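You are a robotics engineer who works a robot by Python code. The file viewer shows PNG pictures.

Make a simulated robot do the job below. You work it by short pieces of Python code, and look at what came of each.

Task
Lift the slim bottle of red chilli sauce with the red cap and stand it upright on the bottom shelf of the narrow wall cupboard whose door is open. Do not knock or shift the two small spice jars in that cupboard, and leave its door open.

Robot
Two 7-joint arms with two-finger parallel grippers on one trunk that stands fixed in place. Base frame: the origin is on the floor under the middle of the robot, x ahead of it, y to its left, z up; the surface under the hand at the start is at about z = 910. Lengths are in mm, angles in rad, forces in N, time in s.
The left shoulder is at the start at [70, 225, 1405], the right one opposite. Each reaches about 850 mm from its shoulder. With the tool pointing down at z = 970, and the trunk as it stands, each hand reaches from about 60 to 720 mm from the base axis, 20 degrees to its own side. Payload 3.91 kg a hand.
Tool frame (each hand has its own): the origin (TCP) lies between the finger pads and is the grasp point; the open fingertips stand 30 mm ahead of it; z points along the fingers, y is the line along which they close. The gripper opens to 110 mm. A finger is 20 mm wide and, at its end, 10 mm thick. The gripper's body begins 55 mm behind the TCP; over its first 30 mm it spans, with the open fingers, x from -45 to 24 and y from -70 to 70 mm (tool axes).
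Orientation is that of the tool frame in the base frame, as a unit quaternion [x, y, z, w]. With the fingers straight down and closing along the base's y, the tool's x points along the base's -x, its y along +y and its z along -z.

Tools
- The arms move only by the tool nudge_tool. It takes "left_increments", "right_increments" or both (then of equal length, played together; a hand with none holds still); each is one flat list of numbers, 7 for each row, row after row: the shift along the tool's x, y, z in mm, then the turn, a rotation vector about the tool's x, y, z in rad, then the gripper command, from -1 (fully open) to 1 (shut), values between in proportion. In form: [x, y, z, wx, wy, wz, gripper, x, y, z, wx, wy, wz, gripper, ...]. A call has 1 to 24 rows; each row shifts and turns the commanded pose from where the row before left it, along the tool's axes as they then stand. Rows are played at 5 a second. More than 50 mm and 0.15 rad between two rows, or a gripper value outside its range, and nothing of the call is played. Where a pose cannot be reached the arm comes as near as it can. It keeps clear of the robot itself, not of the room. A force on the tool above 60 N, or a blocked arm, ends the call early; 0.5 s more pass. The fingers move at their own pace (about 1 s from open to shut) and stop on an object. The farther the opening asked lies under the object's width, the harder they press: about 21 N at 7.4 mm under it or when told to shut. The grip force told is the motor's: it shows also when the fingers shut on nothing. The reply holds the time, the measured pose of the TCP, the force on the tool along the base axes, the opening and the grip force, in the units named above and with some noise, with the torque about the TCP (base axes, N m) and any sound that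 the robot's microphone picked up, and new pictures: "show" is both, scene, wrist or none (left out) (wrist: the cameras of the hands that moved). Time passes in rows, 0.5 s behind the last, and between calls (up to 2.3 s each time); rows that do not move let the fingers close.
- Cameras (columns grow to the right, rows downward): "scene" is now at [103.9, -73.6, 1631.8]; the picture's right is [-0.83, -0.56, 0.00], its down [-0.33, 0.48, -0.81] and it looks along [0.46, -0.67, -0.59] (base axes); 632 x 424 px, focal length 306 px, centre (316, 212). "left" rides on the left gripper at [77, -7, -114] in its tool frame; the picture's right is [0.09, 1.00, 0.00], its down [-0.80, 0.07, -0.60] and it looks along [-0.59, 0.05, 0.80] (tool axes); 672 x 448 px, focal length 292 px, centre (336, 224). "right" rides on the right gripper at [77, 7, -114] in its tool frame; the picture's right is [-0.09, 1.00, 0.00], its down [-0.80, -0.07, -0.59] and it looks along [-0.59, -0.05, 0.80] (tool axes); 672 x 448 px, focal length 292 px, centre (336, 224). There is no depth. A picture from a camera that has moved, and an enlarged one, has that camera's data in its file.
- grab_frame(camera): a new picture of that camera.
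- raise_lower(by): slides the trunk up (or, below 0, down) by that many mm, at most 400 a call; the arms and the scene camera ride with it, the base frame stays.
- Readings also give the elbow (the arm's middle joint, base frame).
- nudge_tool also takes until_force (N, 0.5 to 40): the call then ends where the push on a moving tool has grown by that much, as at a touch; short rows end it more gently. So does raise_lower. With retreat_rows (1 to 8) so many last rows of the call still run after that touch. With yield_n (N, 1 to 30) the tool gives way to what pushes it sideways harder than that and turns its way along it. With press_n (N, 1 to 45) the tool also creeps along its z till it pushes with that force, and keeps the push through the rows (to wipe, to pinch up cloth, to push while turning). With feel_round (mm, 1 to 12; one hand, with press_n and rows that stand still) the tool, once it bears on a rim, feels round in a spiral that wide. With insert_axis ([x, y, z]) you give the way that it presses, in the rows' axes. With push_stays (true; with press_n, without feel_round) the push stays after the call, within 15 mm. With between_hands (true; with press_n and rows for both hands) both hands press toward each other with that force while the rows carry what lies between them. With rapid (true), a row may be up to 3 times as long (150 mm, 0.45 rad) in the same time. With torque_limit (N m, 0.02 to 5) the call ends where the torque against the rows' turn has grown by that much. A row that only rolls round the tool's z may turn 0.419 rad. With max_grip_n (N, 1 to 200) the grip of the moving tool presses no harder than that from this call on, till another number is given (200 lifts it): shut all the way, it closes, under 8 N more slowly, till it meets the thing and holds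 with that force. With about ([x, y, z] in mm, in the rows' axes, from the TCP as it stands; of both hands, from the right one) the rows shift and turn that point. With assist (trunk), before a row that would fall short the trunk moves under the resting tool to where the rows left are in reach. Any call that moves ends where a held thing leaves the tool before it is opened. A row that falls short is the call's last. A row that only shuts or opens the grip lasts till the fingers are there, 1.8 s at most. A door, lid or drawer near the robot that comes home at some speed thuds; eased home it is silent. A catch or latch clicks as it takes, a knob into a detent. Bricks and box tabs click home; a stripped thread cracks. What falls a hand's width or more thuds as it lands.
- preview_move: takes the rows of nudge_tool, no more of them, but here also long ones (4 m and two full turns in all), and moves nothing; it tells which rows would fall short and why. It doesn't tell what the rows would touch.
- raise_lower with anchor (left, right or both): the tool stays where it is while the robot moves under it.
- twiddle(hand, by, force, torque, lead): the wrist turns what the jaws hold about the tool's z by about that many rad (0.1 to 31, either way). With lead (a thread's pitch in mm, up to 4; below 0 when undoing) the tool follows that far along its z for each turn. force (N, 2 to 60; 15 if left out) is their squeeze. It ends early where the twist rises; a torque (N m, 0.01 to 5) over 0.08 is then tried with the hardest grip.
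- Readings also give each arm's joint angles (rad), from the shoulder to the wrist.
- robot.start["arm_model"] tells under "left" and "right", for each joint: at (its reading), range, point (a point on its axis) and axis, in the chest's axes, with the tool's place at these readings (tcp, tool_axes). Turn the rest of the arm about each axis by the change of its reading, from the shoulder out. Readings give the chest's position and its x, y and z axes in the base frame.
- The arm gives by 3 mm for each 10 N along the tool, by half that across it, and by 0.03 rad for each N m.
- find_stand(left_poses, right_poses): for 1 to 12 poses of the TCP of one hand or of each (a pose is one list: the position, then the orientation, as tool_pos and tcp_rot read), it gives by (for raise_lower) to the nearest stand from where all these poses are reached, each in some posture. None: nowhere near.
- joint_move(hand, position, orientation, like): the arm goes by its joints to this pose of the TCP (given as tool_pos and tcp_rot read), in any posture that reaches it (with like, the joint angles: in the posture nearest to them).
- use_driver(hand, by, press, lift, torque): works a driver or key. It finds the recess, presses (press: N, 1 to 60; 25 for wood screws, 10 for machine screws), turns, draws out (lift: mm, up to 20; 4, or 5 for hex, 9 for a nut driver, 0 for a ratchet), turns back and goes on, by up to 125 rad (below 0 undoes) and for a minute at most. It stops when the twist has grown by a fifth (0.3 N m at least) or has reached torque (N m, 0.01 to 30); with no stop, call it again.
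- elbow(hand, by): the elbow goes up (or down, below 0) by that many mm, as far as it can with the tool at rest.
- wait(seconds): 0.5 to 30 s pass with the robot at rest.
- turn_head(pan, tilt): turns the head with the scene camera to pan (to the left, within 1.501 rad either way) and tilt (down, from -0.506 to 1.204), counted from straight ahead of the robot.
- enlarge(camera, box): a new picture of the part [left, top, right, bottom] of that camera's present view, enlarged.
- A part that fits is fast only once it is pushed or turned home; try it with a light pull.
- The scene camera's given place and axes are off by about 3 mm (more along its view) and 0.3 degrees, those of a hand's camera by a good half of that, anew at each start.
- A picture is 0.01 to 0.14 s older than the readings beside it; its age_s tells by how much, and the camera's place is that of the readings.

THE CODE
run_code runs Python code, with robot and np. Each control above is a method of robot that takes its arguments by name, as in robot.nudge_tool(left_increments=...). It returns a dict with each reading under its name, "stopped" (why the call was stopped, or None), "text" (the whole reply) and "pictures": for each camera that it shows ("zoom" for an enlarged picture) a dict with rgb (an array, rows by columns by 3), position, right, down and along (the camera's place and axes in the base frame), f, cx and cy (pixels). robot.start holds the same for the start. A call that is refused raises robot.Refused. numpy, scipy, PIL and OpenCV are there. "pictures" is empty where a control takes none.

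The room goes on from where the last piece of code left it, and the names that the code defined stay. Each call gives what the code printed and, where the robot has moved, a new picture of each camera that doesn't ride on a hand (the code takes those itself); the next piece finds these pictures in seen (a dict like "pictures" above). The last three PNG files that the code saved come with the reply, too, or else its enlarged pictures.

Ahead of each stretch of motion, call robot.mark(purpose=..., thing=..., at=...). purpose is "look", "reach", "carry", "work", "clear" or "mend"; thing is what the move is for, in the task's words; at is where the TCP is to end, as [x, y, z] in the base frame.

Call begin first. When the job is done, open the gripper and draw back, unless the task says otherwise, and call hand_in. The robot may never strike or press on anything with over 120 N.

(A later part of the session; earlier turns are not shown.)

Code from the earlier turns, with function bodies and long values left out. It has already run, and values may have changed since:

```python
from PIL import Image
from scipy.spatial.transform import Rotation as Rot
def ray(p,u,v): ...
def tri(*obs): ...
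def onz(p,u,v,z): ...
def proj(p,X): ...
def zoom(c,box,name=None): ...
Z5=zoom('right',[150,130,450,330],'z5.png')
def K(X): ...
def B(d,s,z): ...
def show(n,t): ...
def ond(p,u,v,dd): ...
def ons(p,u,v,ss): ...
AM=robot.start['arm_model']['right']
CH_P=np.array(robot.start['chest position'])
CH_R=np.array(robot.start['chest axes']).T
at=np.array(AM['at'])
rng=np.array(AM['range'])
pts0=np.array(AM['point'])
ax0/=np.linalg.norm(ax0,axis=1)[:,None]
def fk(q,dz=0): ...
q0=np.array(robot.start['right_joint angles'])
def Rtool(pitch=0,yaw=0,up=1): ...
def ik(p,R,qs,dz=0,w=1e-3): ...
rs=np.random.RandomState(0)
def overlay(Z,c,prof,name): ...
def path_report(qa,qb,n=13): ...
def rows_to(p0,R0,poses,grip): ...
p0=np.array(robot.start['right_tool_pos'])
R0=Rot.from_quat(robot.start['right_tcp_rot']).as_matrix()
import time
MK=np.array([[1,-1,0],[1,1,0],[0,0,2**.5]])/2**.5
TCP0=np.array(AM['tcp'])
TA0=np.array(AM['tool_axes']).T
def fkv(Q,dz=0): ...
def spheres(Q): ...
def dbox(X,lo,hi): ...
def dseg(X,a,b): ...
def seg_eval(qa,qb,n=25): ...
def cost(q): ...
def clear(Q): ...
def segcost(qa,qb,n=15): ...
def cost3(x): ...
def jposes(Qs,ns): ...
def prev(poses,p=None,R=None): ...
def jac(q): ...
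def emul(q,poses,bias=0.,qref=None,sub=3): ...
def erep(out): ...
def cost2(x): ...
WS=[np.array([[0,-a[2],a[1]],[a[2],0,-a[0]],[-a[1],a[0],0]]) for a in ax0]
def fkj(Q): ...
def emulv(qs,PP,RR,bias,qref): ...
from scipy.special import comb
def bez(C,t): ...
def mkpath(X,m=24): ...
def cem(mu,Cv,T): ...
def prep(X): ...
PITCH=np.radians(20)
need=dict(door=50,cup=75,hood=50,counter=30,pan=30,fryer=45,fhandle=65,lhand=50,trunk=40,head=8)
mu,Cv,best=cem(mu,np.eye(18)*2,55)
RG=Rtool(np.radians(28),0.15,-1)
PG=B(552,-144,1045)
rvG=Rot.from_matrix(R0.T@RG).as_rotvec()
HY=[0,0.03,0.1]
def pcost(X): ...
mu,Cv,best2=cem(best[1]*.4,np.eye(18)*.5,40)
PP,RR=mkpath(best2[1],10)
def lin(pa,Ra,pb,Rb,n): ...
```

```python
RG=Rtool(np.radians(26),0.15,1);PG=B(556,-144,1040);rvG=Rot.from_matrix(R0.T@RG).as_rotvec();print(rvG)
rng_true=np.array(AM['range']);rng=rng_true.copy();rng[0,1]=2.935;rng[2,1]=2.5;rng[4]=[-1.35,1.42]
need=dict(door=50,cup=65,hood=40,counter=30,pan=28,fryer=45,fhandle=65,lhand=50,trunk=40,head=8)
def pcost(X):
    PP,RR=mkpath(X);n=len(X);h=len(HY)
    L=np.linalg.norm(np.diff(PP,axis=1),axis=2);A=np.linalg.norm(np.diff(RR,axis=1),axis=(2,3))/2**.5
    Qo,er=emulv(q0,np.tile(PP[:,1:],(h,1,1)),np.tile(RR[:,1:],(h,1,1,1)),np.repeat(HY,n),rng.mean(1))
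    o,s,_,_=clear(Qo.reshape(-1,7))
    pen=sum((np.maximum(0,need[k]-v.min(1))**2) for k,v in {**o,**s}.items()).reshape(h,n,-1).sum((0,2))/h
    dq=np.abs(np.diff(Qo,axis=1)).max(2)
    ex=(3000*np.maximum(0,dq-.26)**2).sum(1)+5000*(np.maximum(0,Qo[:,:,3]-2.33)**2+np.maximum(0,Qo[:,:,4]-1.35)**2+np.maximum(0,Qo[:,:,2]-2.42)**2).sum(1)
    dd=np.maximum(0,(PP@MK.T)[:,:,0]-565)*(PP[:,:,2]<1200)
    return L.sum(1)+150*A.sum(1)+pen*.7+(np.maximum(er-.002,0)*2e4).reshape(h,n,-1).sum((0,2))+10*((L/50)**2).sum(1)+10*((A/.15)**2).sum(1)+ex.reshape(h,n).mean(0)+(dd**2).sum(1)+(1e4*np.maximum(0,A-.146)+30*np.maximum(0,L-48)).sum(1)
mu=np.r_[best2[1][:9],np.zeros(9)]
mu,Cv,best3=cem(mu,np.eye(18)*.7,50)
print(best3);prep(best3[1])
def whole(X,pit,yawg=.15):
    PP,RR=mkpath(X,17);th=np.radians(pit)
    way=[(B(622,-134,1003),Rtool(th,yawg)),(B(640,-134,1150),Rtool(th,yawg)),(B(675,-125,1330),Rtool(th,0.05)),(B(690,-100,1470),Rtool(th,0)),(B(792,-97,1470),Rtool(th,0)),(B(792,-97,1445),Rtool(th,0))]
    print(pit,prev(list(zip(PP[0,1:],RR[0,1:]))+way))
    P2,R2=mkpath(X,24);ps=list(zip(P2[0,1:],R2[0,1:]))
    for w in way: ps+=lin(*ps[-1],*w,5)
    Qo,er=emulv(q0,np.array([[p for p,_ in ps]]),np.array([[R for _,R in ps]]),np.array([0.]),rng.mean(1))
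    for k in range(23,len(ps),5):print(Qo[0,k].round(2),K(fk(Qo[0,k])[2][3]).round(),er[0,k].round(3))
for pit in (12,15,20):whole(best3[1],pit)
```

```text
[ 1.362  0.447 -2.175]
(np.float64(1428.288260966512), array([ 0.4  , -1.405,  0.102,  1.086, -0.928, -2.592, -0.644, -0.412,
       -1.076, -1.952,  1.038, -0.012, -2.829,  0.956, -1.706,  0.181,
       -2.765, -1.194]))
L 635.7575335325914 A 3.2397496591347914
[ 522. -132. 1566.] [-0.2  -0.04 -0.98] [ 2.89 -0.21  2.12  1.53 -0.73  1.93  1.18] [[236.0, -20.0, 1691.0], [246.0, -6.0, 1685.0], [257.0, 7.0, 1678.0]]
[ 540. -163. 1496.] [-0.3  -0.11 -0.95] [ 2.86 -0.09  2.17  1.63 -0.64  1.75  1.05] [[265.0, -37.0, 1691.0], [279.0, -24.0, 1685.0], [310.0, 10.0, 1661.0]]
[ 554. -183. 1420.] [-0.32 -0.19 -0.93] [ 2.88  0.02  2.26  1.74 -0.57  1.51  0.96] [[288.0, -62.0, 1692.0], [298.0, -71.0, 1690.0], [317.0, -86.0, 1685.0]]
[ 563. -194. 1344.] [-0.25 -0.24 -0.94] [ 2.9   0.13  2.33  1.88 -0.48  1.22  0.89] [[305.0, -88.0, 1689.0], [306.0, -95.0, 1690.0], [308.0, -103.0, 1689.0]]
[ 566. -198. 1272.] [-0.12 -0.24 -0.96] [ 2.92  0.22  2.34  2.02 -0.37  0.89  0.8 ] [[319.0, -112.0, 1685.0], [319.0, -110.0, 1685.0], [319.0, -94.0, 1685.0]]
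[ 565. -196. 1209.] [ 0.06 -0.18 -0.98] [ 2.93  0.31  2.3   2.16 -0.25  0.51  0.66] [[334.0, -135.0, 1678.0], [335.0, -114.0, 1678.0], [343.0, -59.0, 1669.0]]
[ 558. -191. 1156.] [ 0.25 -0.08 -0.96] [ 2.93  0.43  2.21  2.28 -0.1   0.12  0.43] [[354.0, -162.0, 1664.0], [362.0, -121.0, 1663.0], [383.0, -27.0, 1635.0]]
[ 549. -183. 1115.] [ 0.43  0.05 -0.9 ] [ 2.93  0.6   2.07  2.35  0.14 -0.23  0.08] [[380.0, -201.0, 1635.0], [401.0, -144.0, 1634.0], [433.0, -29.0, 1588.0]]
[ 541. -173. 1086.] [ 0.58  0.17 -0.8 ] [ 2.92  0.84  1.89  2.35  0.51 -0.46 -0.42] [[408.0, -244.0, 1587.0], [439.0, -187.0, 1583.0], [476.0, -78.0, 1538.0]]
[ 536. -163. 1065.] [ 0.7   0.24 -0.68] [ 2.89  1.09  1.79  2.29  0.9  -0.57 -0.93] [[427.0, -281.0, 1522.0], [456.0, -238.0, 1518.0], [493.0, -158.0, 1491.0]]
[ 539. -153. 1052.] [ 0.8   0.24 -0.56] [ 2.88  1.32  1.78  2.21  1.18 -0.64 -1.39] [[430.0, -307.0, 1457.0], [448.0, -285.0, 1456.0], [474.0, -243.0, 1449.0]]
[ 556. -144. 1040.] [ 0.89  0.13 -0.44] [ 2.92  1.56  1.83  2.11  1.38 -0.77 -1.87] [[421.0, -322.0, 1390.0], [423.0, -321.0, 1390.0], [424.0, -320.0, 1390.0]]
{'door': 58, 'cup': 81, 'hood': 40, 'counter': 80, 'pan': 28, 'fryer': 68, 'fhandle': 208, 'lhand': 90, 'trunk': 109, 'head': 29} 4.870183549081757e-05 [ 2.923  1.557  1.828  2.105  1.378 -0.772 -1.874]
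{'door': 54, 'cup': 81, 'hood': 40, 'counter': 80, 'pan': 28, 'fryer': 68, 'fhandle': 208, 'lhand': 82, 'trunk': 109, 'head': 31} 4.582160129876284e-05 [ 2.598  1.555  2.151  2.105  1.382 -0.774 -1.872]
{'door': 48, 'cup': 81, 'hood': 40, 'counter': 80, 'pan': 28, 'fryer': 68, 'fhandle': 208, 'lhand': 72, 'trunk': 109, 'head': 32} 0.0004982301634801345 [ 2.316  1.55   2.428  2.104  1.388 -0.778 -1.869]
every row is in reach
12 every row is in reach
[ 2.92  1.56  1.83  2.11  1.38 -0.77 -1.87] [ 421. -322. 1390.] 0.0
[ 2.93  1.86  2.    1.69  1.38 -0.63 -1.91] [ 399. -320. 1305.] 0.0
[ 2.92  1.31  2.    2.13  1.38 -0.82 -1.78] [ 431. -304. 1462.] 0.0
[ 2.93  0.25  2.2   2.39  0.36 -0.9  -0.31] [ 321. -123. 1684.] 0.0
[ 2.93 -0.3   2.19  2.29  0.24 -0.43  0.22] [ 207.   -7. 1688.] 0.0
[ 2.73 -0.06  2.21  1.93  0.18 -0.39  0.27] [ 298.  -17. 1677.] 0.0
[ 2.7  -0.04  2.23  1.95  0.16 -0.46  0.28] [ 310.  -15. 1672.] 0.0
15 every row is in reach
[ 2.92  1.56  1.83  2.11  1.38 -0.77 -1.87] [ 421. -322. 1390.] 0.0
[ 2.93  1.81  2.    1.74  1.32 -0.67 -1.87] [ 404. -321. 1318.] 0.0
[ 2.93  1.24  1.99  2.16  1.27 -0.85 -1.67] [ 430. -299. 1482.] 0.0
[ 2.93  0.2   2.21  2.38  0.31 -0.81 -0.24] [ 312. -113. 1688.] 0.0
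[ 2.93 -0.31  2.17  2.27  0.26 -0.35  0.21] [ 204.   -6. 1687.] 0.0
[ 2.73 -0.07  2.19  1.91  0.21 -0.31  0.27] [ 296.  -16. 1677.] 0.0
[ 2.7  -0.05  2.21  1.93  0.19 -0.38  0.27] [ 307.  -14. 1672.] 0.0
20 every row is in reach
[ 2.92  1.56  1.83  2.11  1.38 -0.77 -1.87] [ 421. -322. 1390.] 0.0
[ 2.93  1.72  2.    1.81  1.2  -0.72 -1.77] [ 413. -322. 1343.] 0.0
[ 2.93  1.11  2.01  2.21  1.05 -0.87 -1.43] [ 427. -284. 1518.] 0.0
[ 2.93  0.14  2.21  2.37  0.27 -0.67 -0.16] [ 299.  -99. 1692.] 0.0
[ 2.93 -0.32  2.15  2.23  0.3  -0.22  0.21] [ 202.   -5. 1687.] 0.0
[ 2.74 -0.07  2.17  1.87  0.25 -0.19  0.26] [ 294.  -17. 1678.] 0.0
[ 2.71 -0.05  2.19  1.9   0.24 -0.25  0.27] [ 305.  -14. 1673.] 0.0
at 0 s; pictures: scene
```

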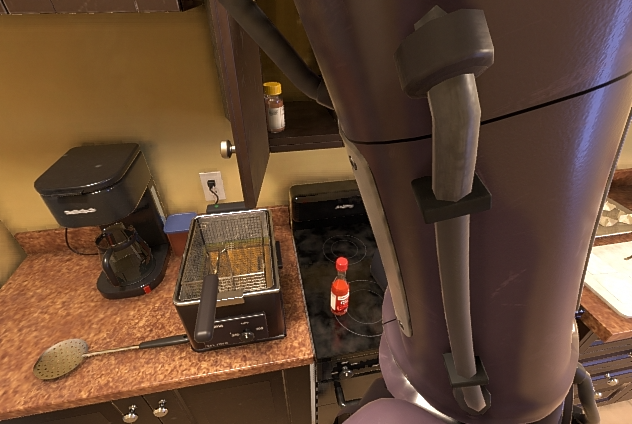

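```python
def boxpts(x,y,z,n=4): return np.array(np.meshgrid(np.linspace(*x,n),np.linspace(*y,n*2),np.linspace(*z,n))).reshape(3,-1).T
GP=np.vstack([boxpts((-12,12),(55,72),(-55,30)),boxpts((-12,12),(-72,-55),(-55,30)),boxpts((-45,24),(-70,70),(-85,-55)),boxpts((-45,40),(-70,70),(-140,-85)),boxpts((40,105),(-25,35),(-140,-90))])
def bottle_clear(p,R):
    X=(p+GP@R.T)@MK.T;rr=np.hypot(X[:,0]-622,X[:,1]+134)
    a=np.hypot(np.maximum(rr-23,0),np.maximum(X[:,2]-1050,0));b=np.hypot(np.maximum(rr-14,0),np.maximum(X[:,2]-1114,0))
    return min(a.min(),b.min()),dbox(X,(560,-560,900),(850,-260,1130)).min()
PP,RR=mkpath(best3[1],24)
for k in range(10,25):print(k,K(PP[0,k]).round(),K(RR[0,k][:,1]).round(2),np.round(bottle_clear(PP[0,k],RR[0,k])))
rows=rows_to(p0,R0,list(zip(PP[0,1:],RR[0,1:])),-1)
print(np.linalg.norm(rows[:,:3],axis=1),np.linalg.norm(rows[:,3:6],axis=1))
Z10=zoom('right',[90,0,260,113],'z10.png')
```

```text
10 [ 566. -198. 1272.] [-0.89 -0.41  0.21] [113. 124.]
11 [ 566. -197. 1239.] [-0.84 -0.52  0.14] [84. 98.]
12 [ 565. -196. 1209.] [-0.78 -0.63  0.07] [58. 64.]
13 [ 562. -194. 1181.] [-0.7  -0.71 -0.02] [36. 36.]
14 [ 558. -191. 1156.] [-0.61 -0.78 -0.1 ] [19. 25.]
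15 [ 554. -187. 1134.] [-0.51 -0.84 -0.18] [ 7. 23.]
16 [ 549. -183. 1115.] [-0.4  -0.88 -0.25] [ 9. 20.]
17 [ 545. -178. 1099.] [-0.29 -0.91 -0.3 ] [22. 19.]
18 [ 541. -173. 1086.] [-0.18 -0.93 -0.33] [32. 22.]
19 [ 537. -168. 1074.] [-0.08 -0.94 -0.34] [42. 27.]
20 [ 536. -163. 1065.] [ 0.01 -0.95 -0.33] [46. 30.]
21 [ 536. -158. 1058.] [ 0.08 -0.95 -0.29] [48. 33.]
22 [ 539. -153. 1052.] [ 0.13 -0.97 -0.22] [49. 36.]
23 [ 545. -149. 1046.] [ 0.16 -0.98 -0.13] [47. 40.]
24 [ 556. -144. 1040.] [ 0.15 -0.99 -0.  ] [42. 44.]
[35.858 37.231 38.535 39.497 39.983 39.946 39.387 38.342 36.862 35.013
 32.862 30.483 27.945 25.315 22.652 20.008 17.422 14.933 12.589 10.506
  8.969  8.562  9.885 12.973] [0.146 0.143 0.14  0.137 0.135 0.133 0.133 0.133 0.135 0.138 0.141 0.143
 0.145 0.146 0.145 0.142 0.138 0.132 0.124 0.117 0.113 0.114 0.125 0.146]
at 0 s; pictures: z10.png
```

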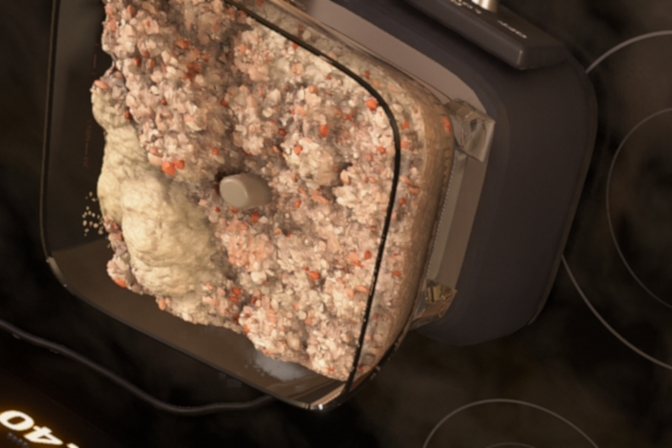

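```python
GP2=np.vstack([boxpts((-12,12),(-72,72),(-55,30),2)[[i for i,v in enumerate(boxpts((-12,12),(-72,72),(-55,30),2)) if abs(v[1])>60]],[[0,72,-12],[0,-72,-12],[0,55,30],[0,-55,30]],boxpts((-45,24),(-70,70),(-55,-55),2)[::2],boxpts((-45,40),(-70,70),(-140,-90),2),boxpts((105,105),(-25,35),(-140,-90),2)])
def objclear(PP,RR):
    X=(PP[...,None,:]+np.einsum('...ij,kj->...ki',RR,GP2))@MK.T;rr=np.hypot(X[...,0]-622,X[...,1]+134)
    a=np.hypot(np.maximum(rr-23,0),np.maximum(X[...,2]-1050,0));b=np.hypot(np.maximum(rr-14,0),np.maximum(X[...,2]-1114,0))
    return np.minimum(a,b).min(-1),np.minimum(dbox(X,(560,-560,900),(850,-265,1060)),dbox(X,(585,-560,900),(850,-275,1260))).min(-1)
need['pan']=10
pc0=pcost
def pcost(X):
    PP,RR=mkpath(X);a,b=objclear(PP,RR)
    return pc0(X)+3*(np.maximum(0,38-a)**2+np.maximum(0,38-b)**2).sum(1)
mu,Cv,best4=cem(best3[1],np.eye(18)*.3,50)
print(best4);prep(best4[1])
PP,RR=mkpath(best4[1],24)
for k in range(10,25):print(k,K(PP[0,k]).round(),K(RR[0,k][:,1]).round(2),np.round(bottle_clear(PP[0,k],RR[0,k])),np.round(objclear(PP[0,k],RR[0,k])))
rows=rows_to(p0,R0,list(zip(PP[0,1:],RR[0,1:])),-1)
print(np.linalg.norm(rows[:,:3],axis=1),np.linalg.norm(rows[:,3:6],axis=1))
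whole(best4[1],15)
```

```text
(np.float64(1433.3862118805068), array([ 0.442, -1.897, -0.707,  1.001, -0.001, -0.531, -0.281, -0.392,
       -1.363, -1.317,  1.013, -0.191, -3.629,  1.012, -1.865,  0.198,
       -2.68 , -1.894]))
L 622.6013771717022 A 3.2856946042749704
[ 523. -141. 1552.] [-0.15 -0.08 -0.99] [ 2.93 -0.2   2.17  1.58 -0.83  1.82  1.11] [[229.0, -28.0, 1694.0], [238.0, -18.0, 1690.0], [265.0, 15.0, 1673.0]]
[ 541. -171. 1488.] [-0.25 -0.15 -0.96] [ 2.9  -0.09  2.22  1.67 -0.73  1.66  0.98] [[259.0, -45.0, 1695.0], [268.0, -41.0, 1692.0], [300.0, -18.0, 1676.0]]
[ 555. -184. 1428.] [-0.28 -0.21 -0.94] [ 2.89  0.    2.28  1.75 -0.63  1.48  0.87] [[281.0, -61.0, 1693.0], [288.0, -68.0, 1693.0], [306.0, -86.0, 1689.0]]
[ 566. -185. 1370.] [-0.24 -0.25 -0.94] [ 2.91  0.08  2.34  1.84 -0.53  1.27  0.78] [[294.0, -79.0, 1692.0], [298.0, -92.0, 1692.0], [298.0, -92.0, 1692.0]]
[ 571. -181. 1313.] [-0.13 -0.25 -0.96] [ 2.93  0.14  2.37  1.97 -0.39  1.03  0.7 ] [[300.0, -97.0, 1691.0], [300.0, -94.0, 1691.0], [300.0, -85.0, 1691.0]]
[ 571. -173. 1259.] [ 0.02 -0.19 -0.98] [ 2.93  0.17  2.33  2.11 -0.2   0.72  0.6 ] [[306.0, -104.0, 1690.0], [306.0, -99.0, 1690.0], [310.0, -54.0, 1683.0]]
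[ 568. -166. 1206.] [ 0.2  -0.08 -0.98] [ 2.93  0.25  2.27  2.25 -0.06  0.36  0.42] [[321.0, -122.0, 1684.0], [324.0, -101.0, 1683.0], [339.0, -13.0, 1658.0]]
[ 562. -160. 1157.] [ 0.37  0.05 -0.93] [ 2.92  0.41  2.17  2.34  0.1  -0.02  0.12] [[352.0, -157.0, 1665.0], [363.0, -113.0, 1663.0], [392.0, 6.0, 1613.0]]
[ 554. -155. 1113.] [ 0.53  0.18 -0.83] [ 2.9   0.67  2.02  2.36  0.38 -0.34 -0.33] [[394.0, -207.0, 1622.0], [417.0, -152.0, 1618.0], [452.0, -23.0, 1558.0]]
[ 549. -153. 1077.] [ 0.66  0.26 -0.71] [ 2.85  0.98  1.89  2.3   0.77 -0.53 -0.86] [[426.0, -259.0, 1550.0], [454.0, -211.0, 1546.0], [492.0, -99.0, 1503.0]]
[ 548. -150. 1051.] [ 0.78  0.26 -0.57] [ 2.82  1.28  1.86  2.2   1.1  -0.63 -1.35] [[434.0, -299.0, 1470.0], [454.0, -272.0, 1469.0], [489.0, -206.0, 1455.0]]
[ 556. -144. 1040.] [ 0.89  0.13 -0.44] [ 2.85  1.56  1.9   2.11  1.38 -0.77 -1.87] [[422.0, -322.0, 1390.0], [423.0, -321.0, 1390.0], [424.0, -319.0, 1390.0]]
{'door': 58, 'cup': 82, 'hood': 40, 'counter': 80, 'pan': 28, 'fryer': 68, 'fhandle': 196, 'lhand': 94, 'trunk': 108, 'head': 27} 5.391661517846122e-05 [ 2.85   1.557  1.901  2.105  1.379 -0.772 -1.873]
{'door': 55, 'cup': 82, 'hood': 40, 'counter': 80, 'pan': 28, 'fryer': 68, 'fhandle': 196, 'lhand': 87, 'trunk': 108, 'head': 29} 5.020119156043855e-05 [ 2.542  1.554  2.206  2.105  1.383 -0.775 -1.871]
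{'door': 48, 'cup': 82, 'hood': 40, 'counter': 80, 'pan': 28, 'fryer': 68, 'fhandle': 196, 'lhand': 66, 'trunk': 110, 'head': 35} 9.38065444988305e-05 [ 2.267  1.548  2.475  2.104  1.389 -0.779 -1.868]
every row is in reach
10 [ 571. -181. 1313.] [-0.84 -0.49  0.24] [152. 169.] [152.  94.]
11 [ 572. -177. 1286.] [-0.78 -0.6   0.19] [128. 145.] [128.  75.]
12 [ 571. -173. 1259.] [-0.7  -0.7   0.12] [105. 114.] [105.  66.]
13 [ 570. -169. 1232.] [-0.62 -0.79  0.04] [84. 84.] [84. 60.]
14 [ 568. -166. 1206.] [-0.52 -0.85 -0.03] [65. 54.] [65. 55.]
15 [ 565. -162. 1181.] [-0.42 -0.9  -0.11] [48. 33.] [48. 49.]
16 [ 562. -160. 1157.] [-0.31 -0.93 -0.18] [34. 31.] [38. 42.]
17 [ 558. -157. 1134.] [-0.2  -0.95 -0.23] [30. 31.] [38. 44.]
18 [ 554. -155. 1113.] [-0.09 -0.96 -0.26] [36. 32.] [46. 45.]
19 [ 551. -154. 1094.] [ 0.01 -0.96 -0.28] [44. 31.] [52. 47.]
20 [ 549. -153. 1077.] [ 0.09 -0.96 -0.27] [50. 33.] [53. 43.]
21 [ 548. -151. 1063.] [ 0.15 -0.96 -0.24] [47. 34.] [52. 42.]
22 [ 548. -150. 1051.] [ 0.18 -0.97 -0.18] [47. 36.] [50. 43.]
23 [ 551. -147. 1044.] [ 0.19 -0.98 -0.1 ] [45. 39.] [48. 45.]
24 [ 556. -144. 1040.] [ 0.15 -0.99 -0.  ] [42. 44.] [45. 48.]
[47.274 41.956 37.812 34.707 32.473 30.925 29.882 29.178 28.677 28.274
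 27.889 27.462 26.944 26.293 25.467 24.424 23.119 21.505 19.538 17.18
 14.427 11.376  8.478  7.343] [0.141 0.144 0.146 0.146 0.145 0.143 0.141 0.14  0.14  0.14  0.142 0.143
 0.145 0.146 0.146 0.144 0.14  0.134 0.127 0.118 0.112 0.11  0.118 0.138]
15 every row is in reach
[ 2.85  1.56  1.9   2.11  1.38 -0.77 -1.87] [ 422. -322. 1390.] 0.0
[ 2.93  1.81  2.    1.74  1.32 -0.67 -1.87] [ 404. -322. 1318.] 0.0
[ 2.93  1.24  1.99  2.16  1.27 -0.85 -1.67] [ 431. -298. 1483.] 0.0
[ 2.93  0.2   2.21  2.38  0.32 -0.81 -0.23] [ 312. -112. 1688.] 0.0
[ 2.93 -0.32  2.17  2.27  0.27 -0.35  0.21] [ 204.   -5. 1687.] 0.0
[ 2.73 -0.07  2.19  1.91  0.21 -0.31  0.27] [ 296.  -15. 1677.] 0.0
[ 2.7  -0.05  2.21  1.93  0.19 -0.38  0.28] [ 308.  -13. 1672.] 0.0
at 0 s; pictures: scene
```

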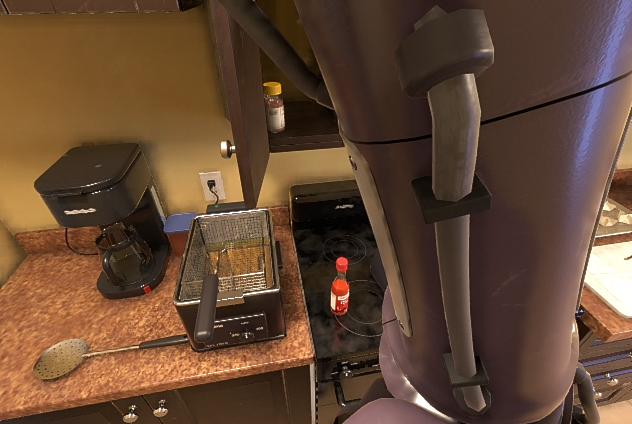

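```python
robot.mark(purpose='reach',thing='slim bottle of red chilli sauce',at=B(622,-134,1003).round().tolist())
r=robot.nudge_tool(right_increments=rows.ravel().tolist(),show='both')
print(r['text']);last=r
def pose(r): return np.array(r['right_tool_pos']),Rot.from_quat(r['right_tcp_rot']).as_matrix()
pc,Rc=PP[0,-1],RR[0,-1]
p,R=pose(r);print(K(p),K(pc),Rot.from_matrix(R@Rc.T).as_rotvec(),K(r['right_elbow']))
def save(p,name,k=2): Image.fromarray(p['rgb']).resize((p['rgb'].shape[1]*k,p['rgb'].shape[0]*k),Image.LANCZOS).save(name)
S1=r['pictures']['scene'];H1=r['pictures']['right'];save(S1,'s1.png');save(H1,'h1.png')
```

```text
clock: 6.1
left_tool_pos: [307.7, -6.3, 1617.4]
left_tcp_rot: [0.0, 1.0, 0.001, -0.001]
left_contact_force: [-0.5, 0.4, 0.0]
left_torque: [0.03, 0.0, 0.0]
left_grip_width: 109.7
left_finger_force: 0.0
left_joint angles: [2.861, 0.222, -2.087, 1.353, 0.948, 2.011, -1.211]
left_elbow: [160.5, 272.2, 1683.9]
right_tool_pos: [290.0, -496.5, 1040.1]
right_tcp_rot: [0.805, -0.266, 0.504, 0.165]
right_contact_force: [0.6, 0.5, 0.4]
right_torque: [0.02, 0.03, 0.04]
right_grip_width: 110.2
right_finger_force: 0.0
right_joint angles: [2.573, 1.55, 2.155, 2.117, 1.415, -0.766, -1.885]
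right_elbow: [73.9, -525.6, 1389.2]
right joints allow a turn about the tool's z of: [4.887, -1.047]
trunk travel left (down, up): [-900.0, 40.0]
chest position: [2.8, -2.2, 1404.1]
chest axes: [[1.0, 0.0, -0.0021], [0.0, 1.0, 0.0018], [0.0021, -0.0018, 1.0]]
head pan, tilt: [-0.97, 0.625]
[ 556.139 -146.018 1040.1  ] [ 556. -144. 1040.] [ 0.001 -0.002 -0.001] [ 423.911 -319.4   1389.2  ]
at 6 s; pictures: scene, s1.png, h1.png
```

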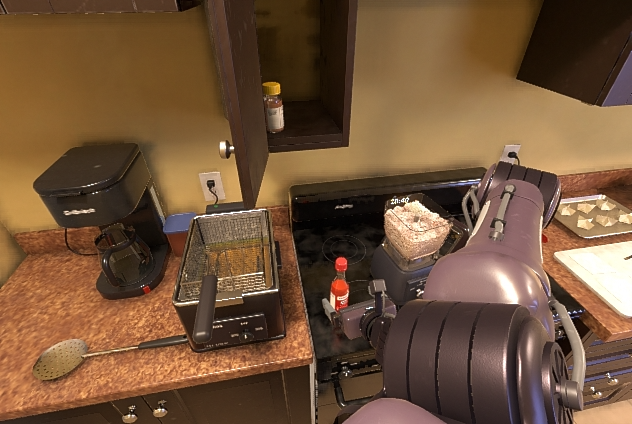

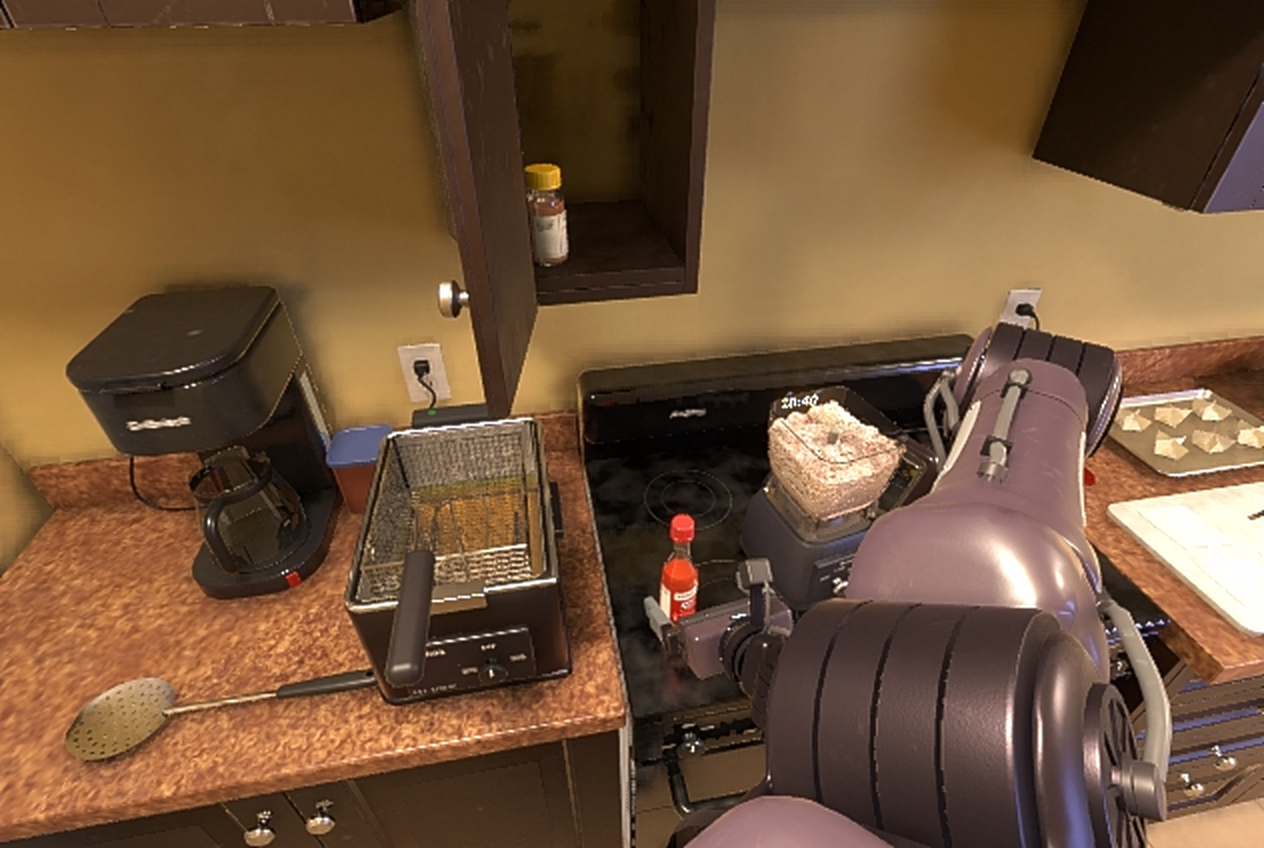

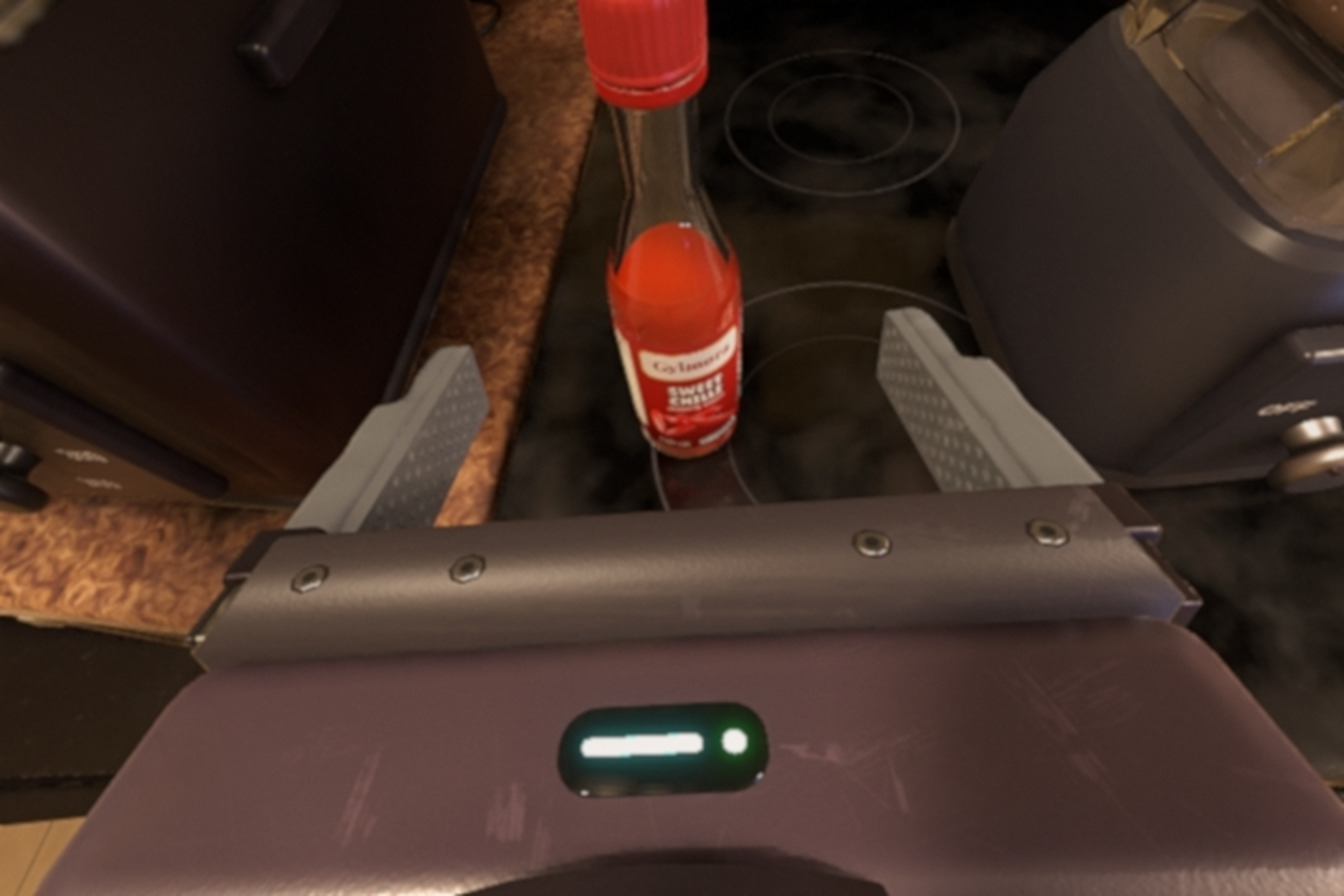

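```python
ZC=zoom('scene',[240,70,365,155])
def bright(p,name,g=.6,k=2):
    a=(255*(p['rgb']/255.)**g).astype(np.uint8);Image.fromarray(a).resize((a.shape[1]*k,a.shape[0]*k),Image.LANCZOS).save(name)
bright(ZC,'zc.png')
ZD=zoom('scene',[190,0,420,155]);bright(ZD,'zd.png')
overlay(H1,B(622,-134,0),[(932,21),(970,23),(1003,23),(1025,23),(1088,13.5)],'h1.png')
```

```text
at 6 s; pictures: zc.png, zd.png, h1.png
```

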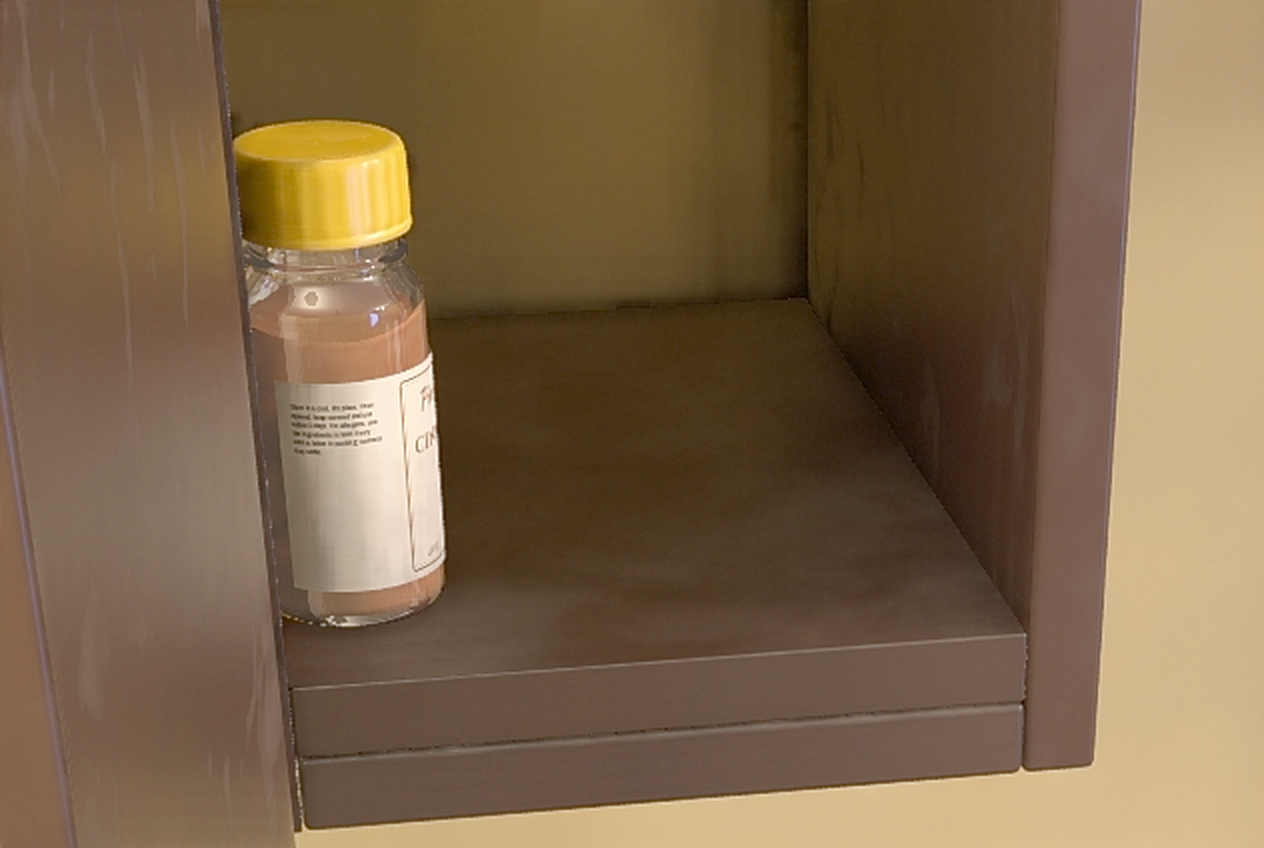

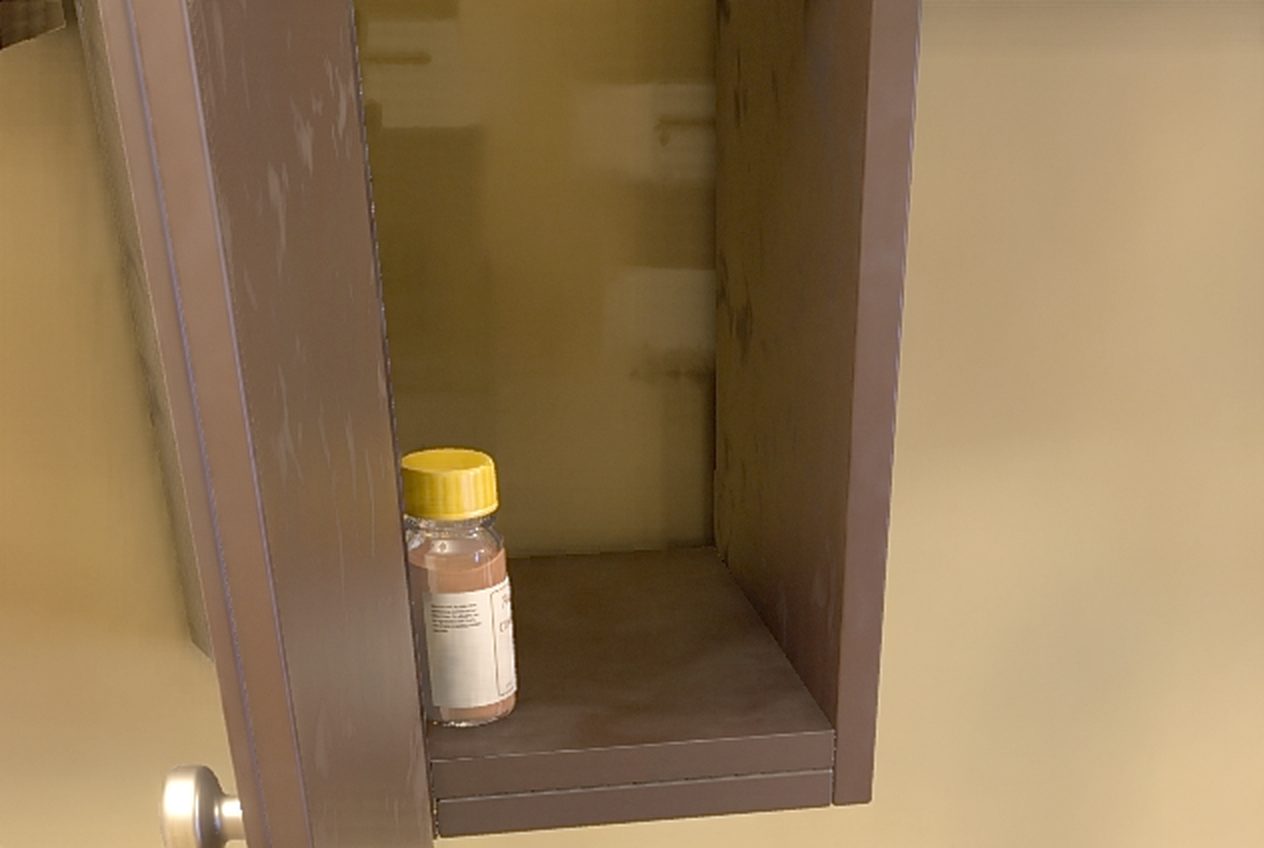

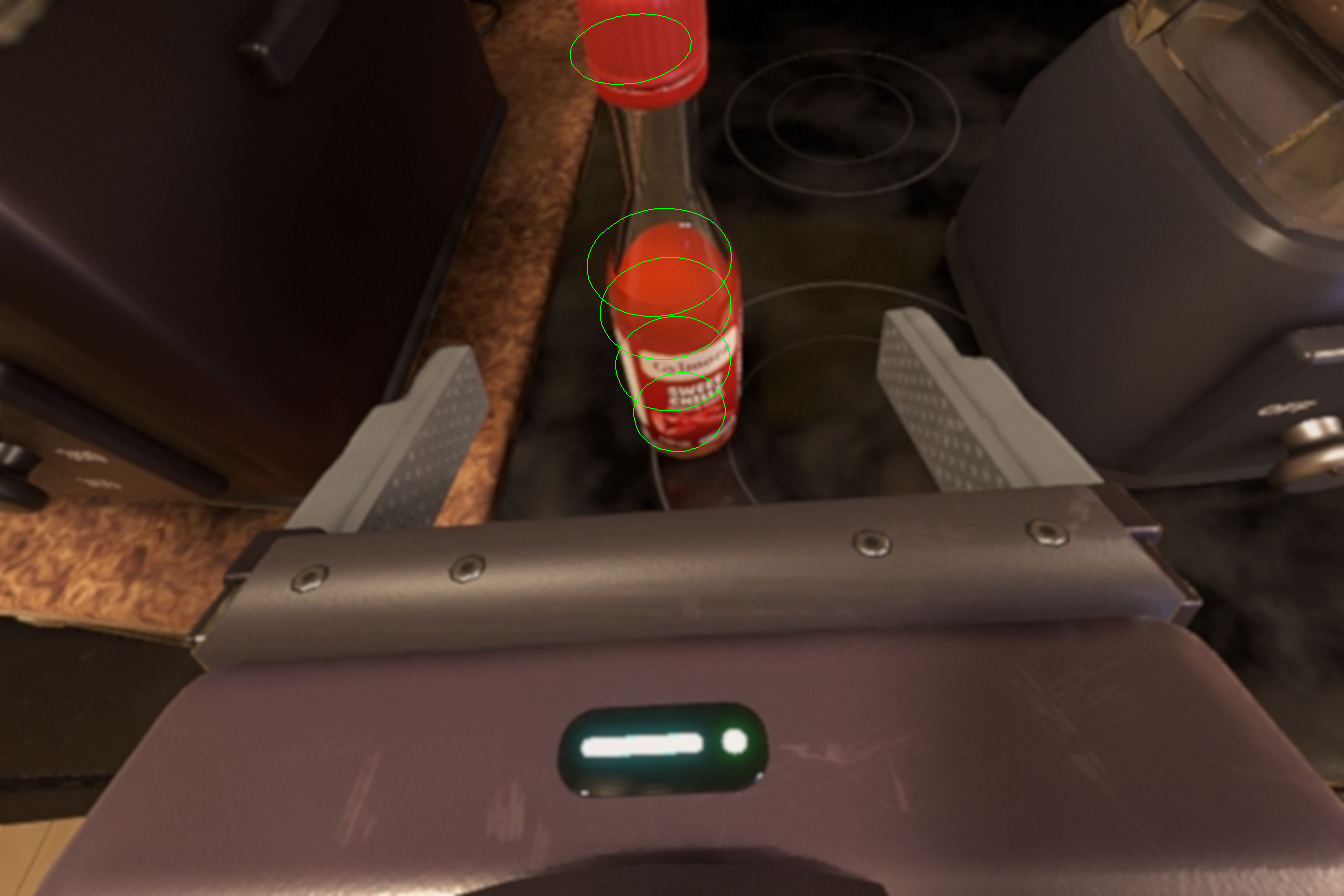

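```python
p,R=pose(last)
for x in (10,8,-10):
    print([ (2*proj(H1,p+R@[x,y,30])).round() for y in (-55,55)])
# bottle axis from silhouette edges
for (ul,vl,ur,vr,z) in [(607,290,741,280,1012),(641,425,736,417,937),(586,60,708,52,1088)]:
    a=K(onz(H1,ul/2,vl/2,z));b=K(onz(H1,ur/2,vr/2,z));print(a,b,(a+b)/2,np.linalg.norm(a-b))
print('base front',[K(onz(H1,689/2,458/2,z)) for z in (925,929,932)])
show('bot inner R',tri((ZC,1022/2,770/2),(Z5,100,140)))
show('bot outer R',tri((ZC,1094/2,766/2),(Z5,72,130)))
for d in (745,752):
    for nm,u,v in [('topR',1026,633),('topL',294,688),('midR',1023,703),('botR',1022,770),('botL',305,828),('outerR',1094,766)]:print(nm,ond(ZC,u/2,v/2,d))
    print('top of view',ond(ZD,872/2,0,d))
for z in (1378,1382):
    for nm,u,v in [('backR',807,298),('backL',430,319),('jar right',443,590),('jar front',355,627)]:print(nm,K(onz(ZC,u/2,v/2,z)))
print('jar top',ond(ZC,318/2,140/2,800))
overlay(H1,B(621,-138,0),[(929,21),(970,22.5),(1000,22.5),(1015,22.5),(1082,13.5)],'h1.png')
```

```text
[array([469., 341.]), array([871., 308.])]
[array([471., 347.]), array([870., 315.])]
[array([488., 402.]), array([863., 373.])]
[ 620.495 -115.025 1012.   ] [ 626.458 -160.014 1012.   ] [ 623.476 -137.519 1012.   ] 45.38191558173156
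[ 610.575 -118.382  937.   ] [ 617.281 -160.122  937.   ] [ 613.928 -139.252  937.   ] 42.27555562475088
[ 617.603 -124.689 1088.   ] [ 619.595 -151.458 1088.   ] [ 618.599 -138.073 1088.   ] 26.843839198409718
base front [array([ 601.597, -140.078,  925.   ]), array([ 599.636, -140.486,  929.   ]), array([ 598.166, -140.792,  932.   ])]
bot inner R [ 426.832 -653.544 1339.163] K [ 763.941 -160.31  1339.163] [0.3, 0.3]
bot outer R [ 418.727 -672.387 1335.481] K [ 771.534 -179.365 1335.481] [0.9, 0.9]
topR [ 745.    -154.56  1379.833]
topL [ 745.       4.566 1379.206]
midR [ 745.    -154.717 1363.665]
botR [ 745.    -155.306 1347.717]
botL [ 745.       5.058 1347.262]
outerR [ 745.    -172.078 1347.322]
top of view [ 745.    -154.281 1619.064]
topR [ 752.    -156.528 1376.982]
topL [ 752.       4.397 1376.348]
midR [ 752.    -156.686 1360.632]
botR [ 752.    -157.283 1344.503]
botL [ 752.       4.895 1344.043]
outerR [ 752.    -174.244 1344.104]
top of view [ 752.    -156.246 1618.918]
backR [1008.492 -158.138 1378.   ]
backL [1007.761  -49.443 1378.   ]
jar right [ 798.729  -32.204 1378.   ]
jar front [ 780.014  -10.853 1378.   ]
backR [ 994.591 -155.34  1382.   ]
backL [ 993.871  -48.358 1382.   ]
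jar right [ 788.132  -31.39  1382.   ]
jar front [ 769.712  -10.376 1382.   ]
jar top [ 800.     -12.345 1475.324]
at 6 s; pictures: h1.png
```

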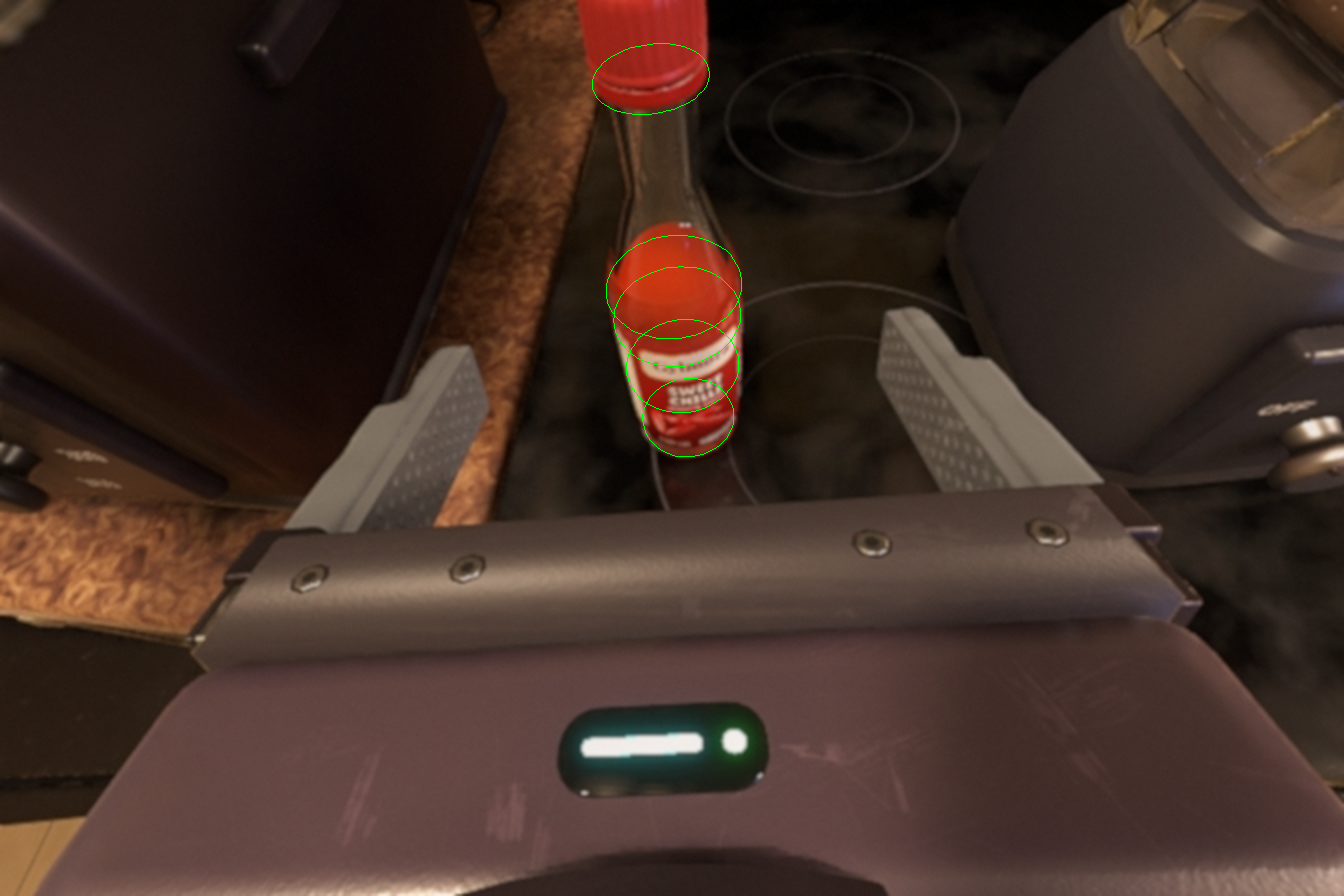

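```python
pm,Rm=pose(last);qm=np.array(last['right_joint angles'])
for pit,yawg in [(12,.15),(12,.2),(10,.2),(14,.15)]:
    th=np.radians(pit)
    way=[(B(621,-136,991),Rtool(th,yawg)),(B(625,-136,1060),Rtool(th,yawg)),(B(640,-134,1150),Rtool(th,yawg)),(B(672,-122,1330),Rtool(th,0.07)),(B(685,-100,1465),Rtool(th,0)),(B(800,-95,1455),Rtool(th,0)),(B(800,-95,1432),Rtool(th,0)),(B(690,-95,1455),Rtool(th,0))]
    ps=[(pm,Rm)]
    for w in way: ps+=lin(*ps[-1],*w,3)
    ps=ps[1:]
    print(pit,yawg,prev(ps,pm,Rm))
    Qo,er=emulv(qm,np.array([[p for p,_ in ps]]),np.array([[R for _,R in ps]]),np.array([0.03]),rng.mean(1))
    for k in range(2,len(ps),3):print('  ',Qo[0,k].round(2),K(fk(Qo[0,k])[2][3]).round(),er[0,k].round(3))
print(K(onz(H1,948/2,250/2,935)),K(onz(H1,1060/2,470/2,935)),K(onz(H1,1130/2,30/2,1040)),K(onz(H1,1260/2,235/2,1040)))
show('jar rim back-left',tri((S1,770/2,402/2),(Z10,335,405)))
show('jar rim front-left',tri((S1,812/2,470/2),(Z10,390,100)))
```

```text
12 0.15 every row is in reach
   [ 2.79  1.92  2.18  1.66  1.33 -0.57 -1.93] [ 382. -327. 1291.] 0.0
   [ 2.79  1.67  2.13  1.89  1.42 -0.7  -1.93] [ 413. -325. 1358.] 0.0
   [ 2.88  1.31  2.02  2.13  1.39 -0.83 -1.78] [ 433. -302. 1463.] 0.0
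   [ 2.93  0.25  2.18  2.39  0.43 -0.89 -0.36] [ 322. -123. 1684.] 0.005
   [ 2.93 -0.31  2.2   2.31  0.23 -0.45  0.22] [ 205.   -7. 1688.] 0.0
   [ 2.58 -0.12  2.12  1.91  0.25 -0.44  0.39] [ 314.   21. 1654.] 0.0
   [ 2.43 -0.16  2.04  1.92  0.3  -0.51  0.51] [ 328.   53. 1627.] 0.0
   [ 2.75 -0.39  2.1   2.3   0.33 -0.5   0.33] [ 221.   40. 1665.] 0.0
12 0.2 every row is in reach
   [ 2.78  1.9   2.18  1.65  1.31 -0.52 -1.9 ] [ 385. -329. 1297.] 0.0
   [ 2.77  1.64  2.12  1.88  1.4  -0.65 -1.89] [ 416. -325. 1366.] 0.0
   [ 2.78  1.27  2.07  2.12  1.4  -0.79 -1.73] [ 439. -293. 1471.] 0.0
   [ 2.91  0.23  2.18  2.39  0.44 -0.89 -0.35] [ 322. -117. 1684.] 0.008
   [ 2.93 -0.31  2.19  2.31  0.23 -0.45  0.22] [ 205.   -6. 1688.] 0.0
   [ 2.58 -0.12  2.12  1.91  0.25 -0.44  0.4 ] [ 315.   21. 1654.] 0.0
   [ 2.43 -0.16  2.04  1.92  0.3  -0.51  0.51] [ 328.   54. 1627.] 0.0
   [ 2.75 -0.39  2.1   2.3   0.33 -0.5   0.33] [ 221.   41. 1665.] 0.0
10 0.2 every row is in reach
   [ 2.79  1.93  2.17  1.62  1.35 -0.5  -1.92] [ 380. -328. 1288.] 0.0
   [ 2.62  1.7   2.29  1.86  1.41 -0.61 -1.93] [ 407. -330. 1354.] 0.0
   [ 2.94  1.33  1.96  2.1   1.41 -0.74 -1.8 ] [ 430. -307. 1456.] 0.037
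   [ 2.93  0.29  2.17  2.39  0.49 -0.94 -0.44] [ 329. -132. 1680.] 0.013
   [ 2.93 -0.3   2.21  2.32  0.21 -0.51  0.22] [ 207.   -9. 1688.] 0.0
   [ 2.58 -0.11  2.14  1.92  0.22 -0.49  0.4 ] [ 316.   20. 1654.] 0.0
   [ 2.44 -0.16  2.06  1.93  0.26 -0.56  0.52] [ 329.   52. 1627.] 0.0
   [ 2.75 -0.39  2.11  2.31  0.31 -0.55  0.34] [ 223.   41. 1665.] 0.0
14 0.15 every row is in reach
   [ 2.78  1.89  2.19  1.69  1.29 -0.6  -1.9 ] [ 387. -328. 1300.] 0.0
   [ 2.78  1.63  2.13  1.92  1.37 -0.72 -1.89] [ 417. -324. 1369.] 0.0
   [ 2.8   1.24  2.08  2.15  1.35 -0.86 -1.69] [ 438. -290. 1479.] 0.0
   [ 2.93  0.21  2.19  2.39  0.39 -0.84 -0.3 ] [ 315. -115. 1687.] 0.001
   [ 2.93 -0.32  2.18  2.3   0.26 -0.4   0.21] [ 203.   -4. 1687.] 0.0
   [ 2.58 -0.12  2.1   1.9   0.28 -0.39  0.39] [ 314.   22. 1654.] 0.0
   [ 2.43 -0.17  2.02  1.91  0.34 -0.47  0.51] [ 327.   54. 1627.] 0.0
   [ 2.76 -0.39  2.08  2.29  0.36 -0.44  0.32] [ 219.   39. 1666.] 0.0
[ 722.546 -260.678  935.   ] [ 601.656 -291.888  935.   ] [ 714.875 -284.233 1040.   ] [ 619.826 -293.826 1040.   ]
jar rim back-left [ 321.879 -704.726 1200.941] K [ 725.919 -270.714 1200.941] [0.4, 0.4]
jar rim front-left [ 226.531 -643.877 1175.693] K [ 615.472 -295.108 1175.693] [10.8, 10.8]
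at 6 s; pictures: scene
```

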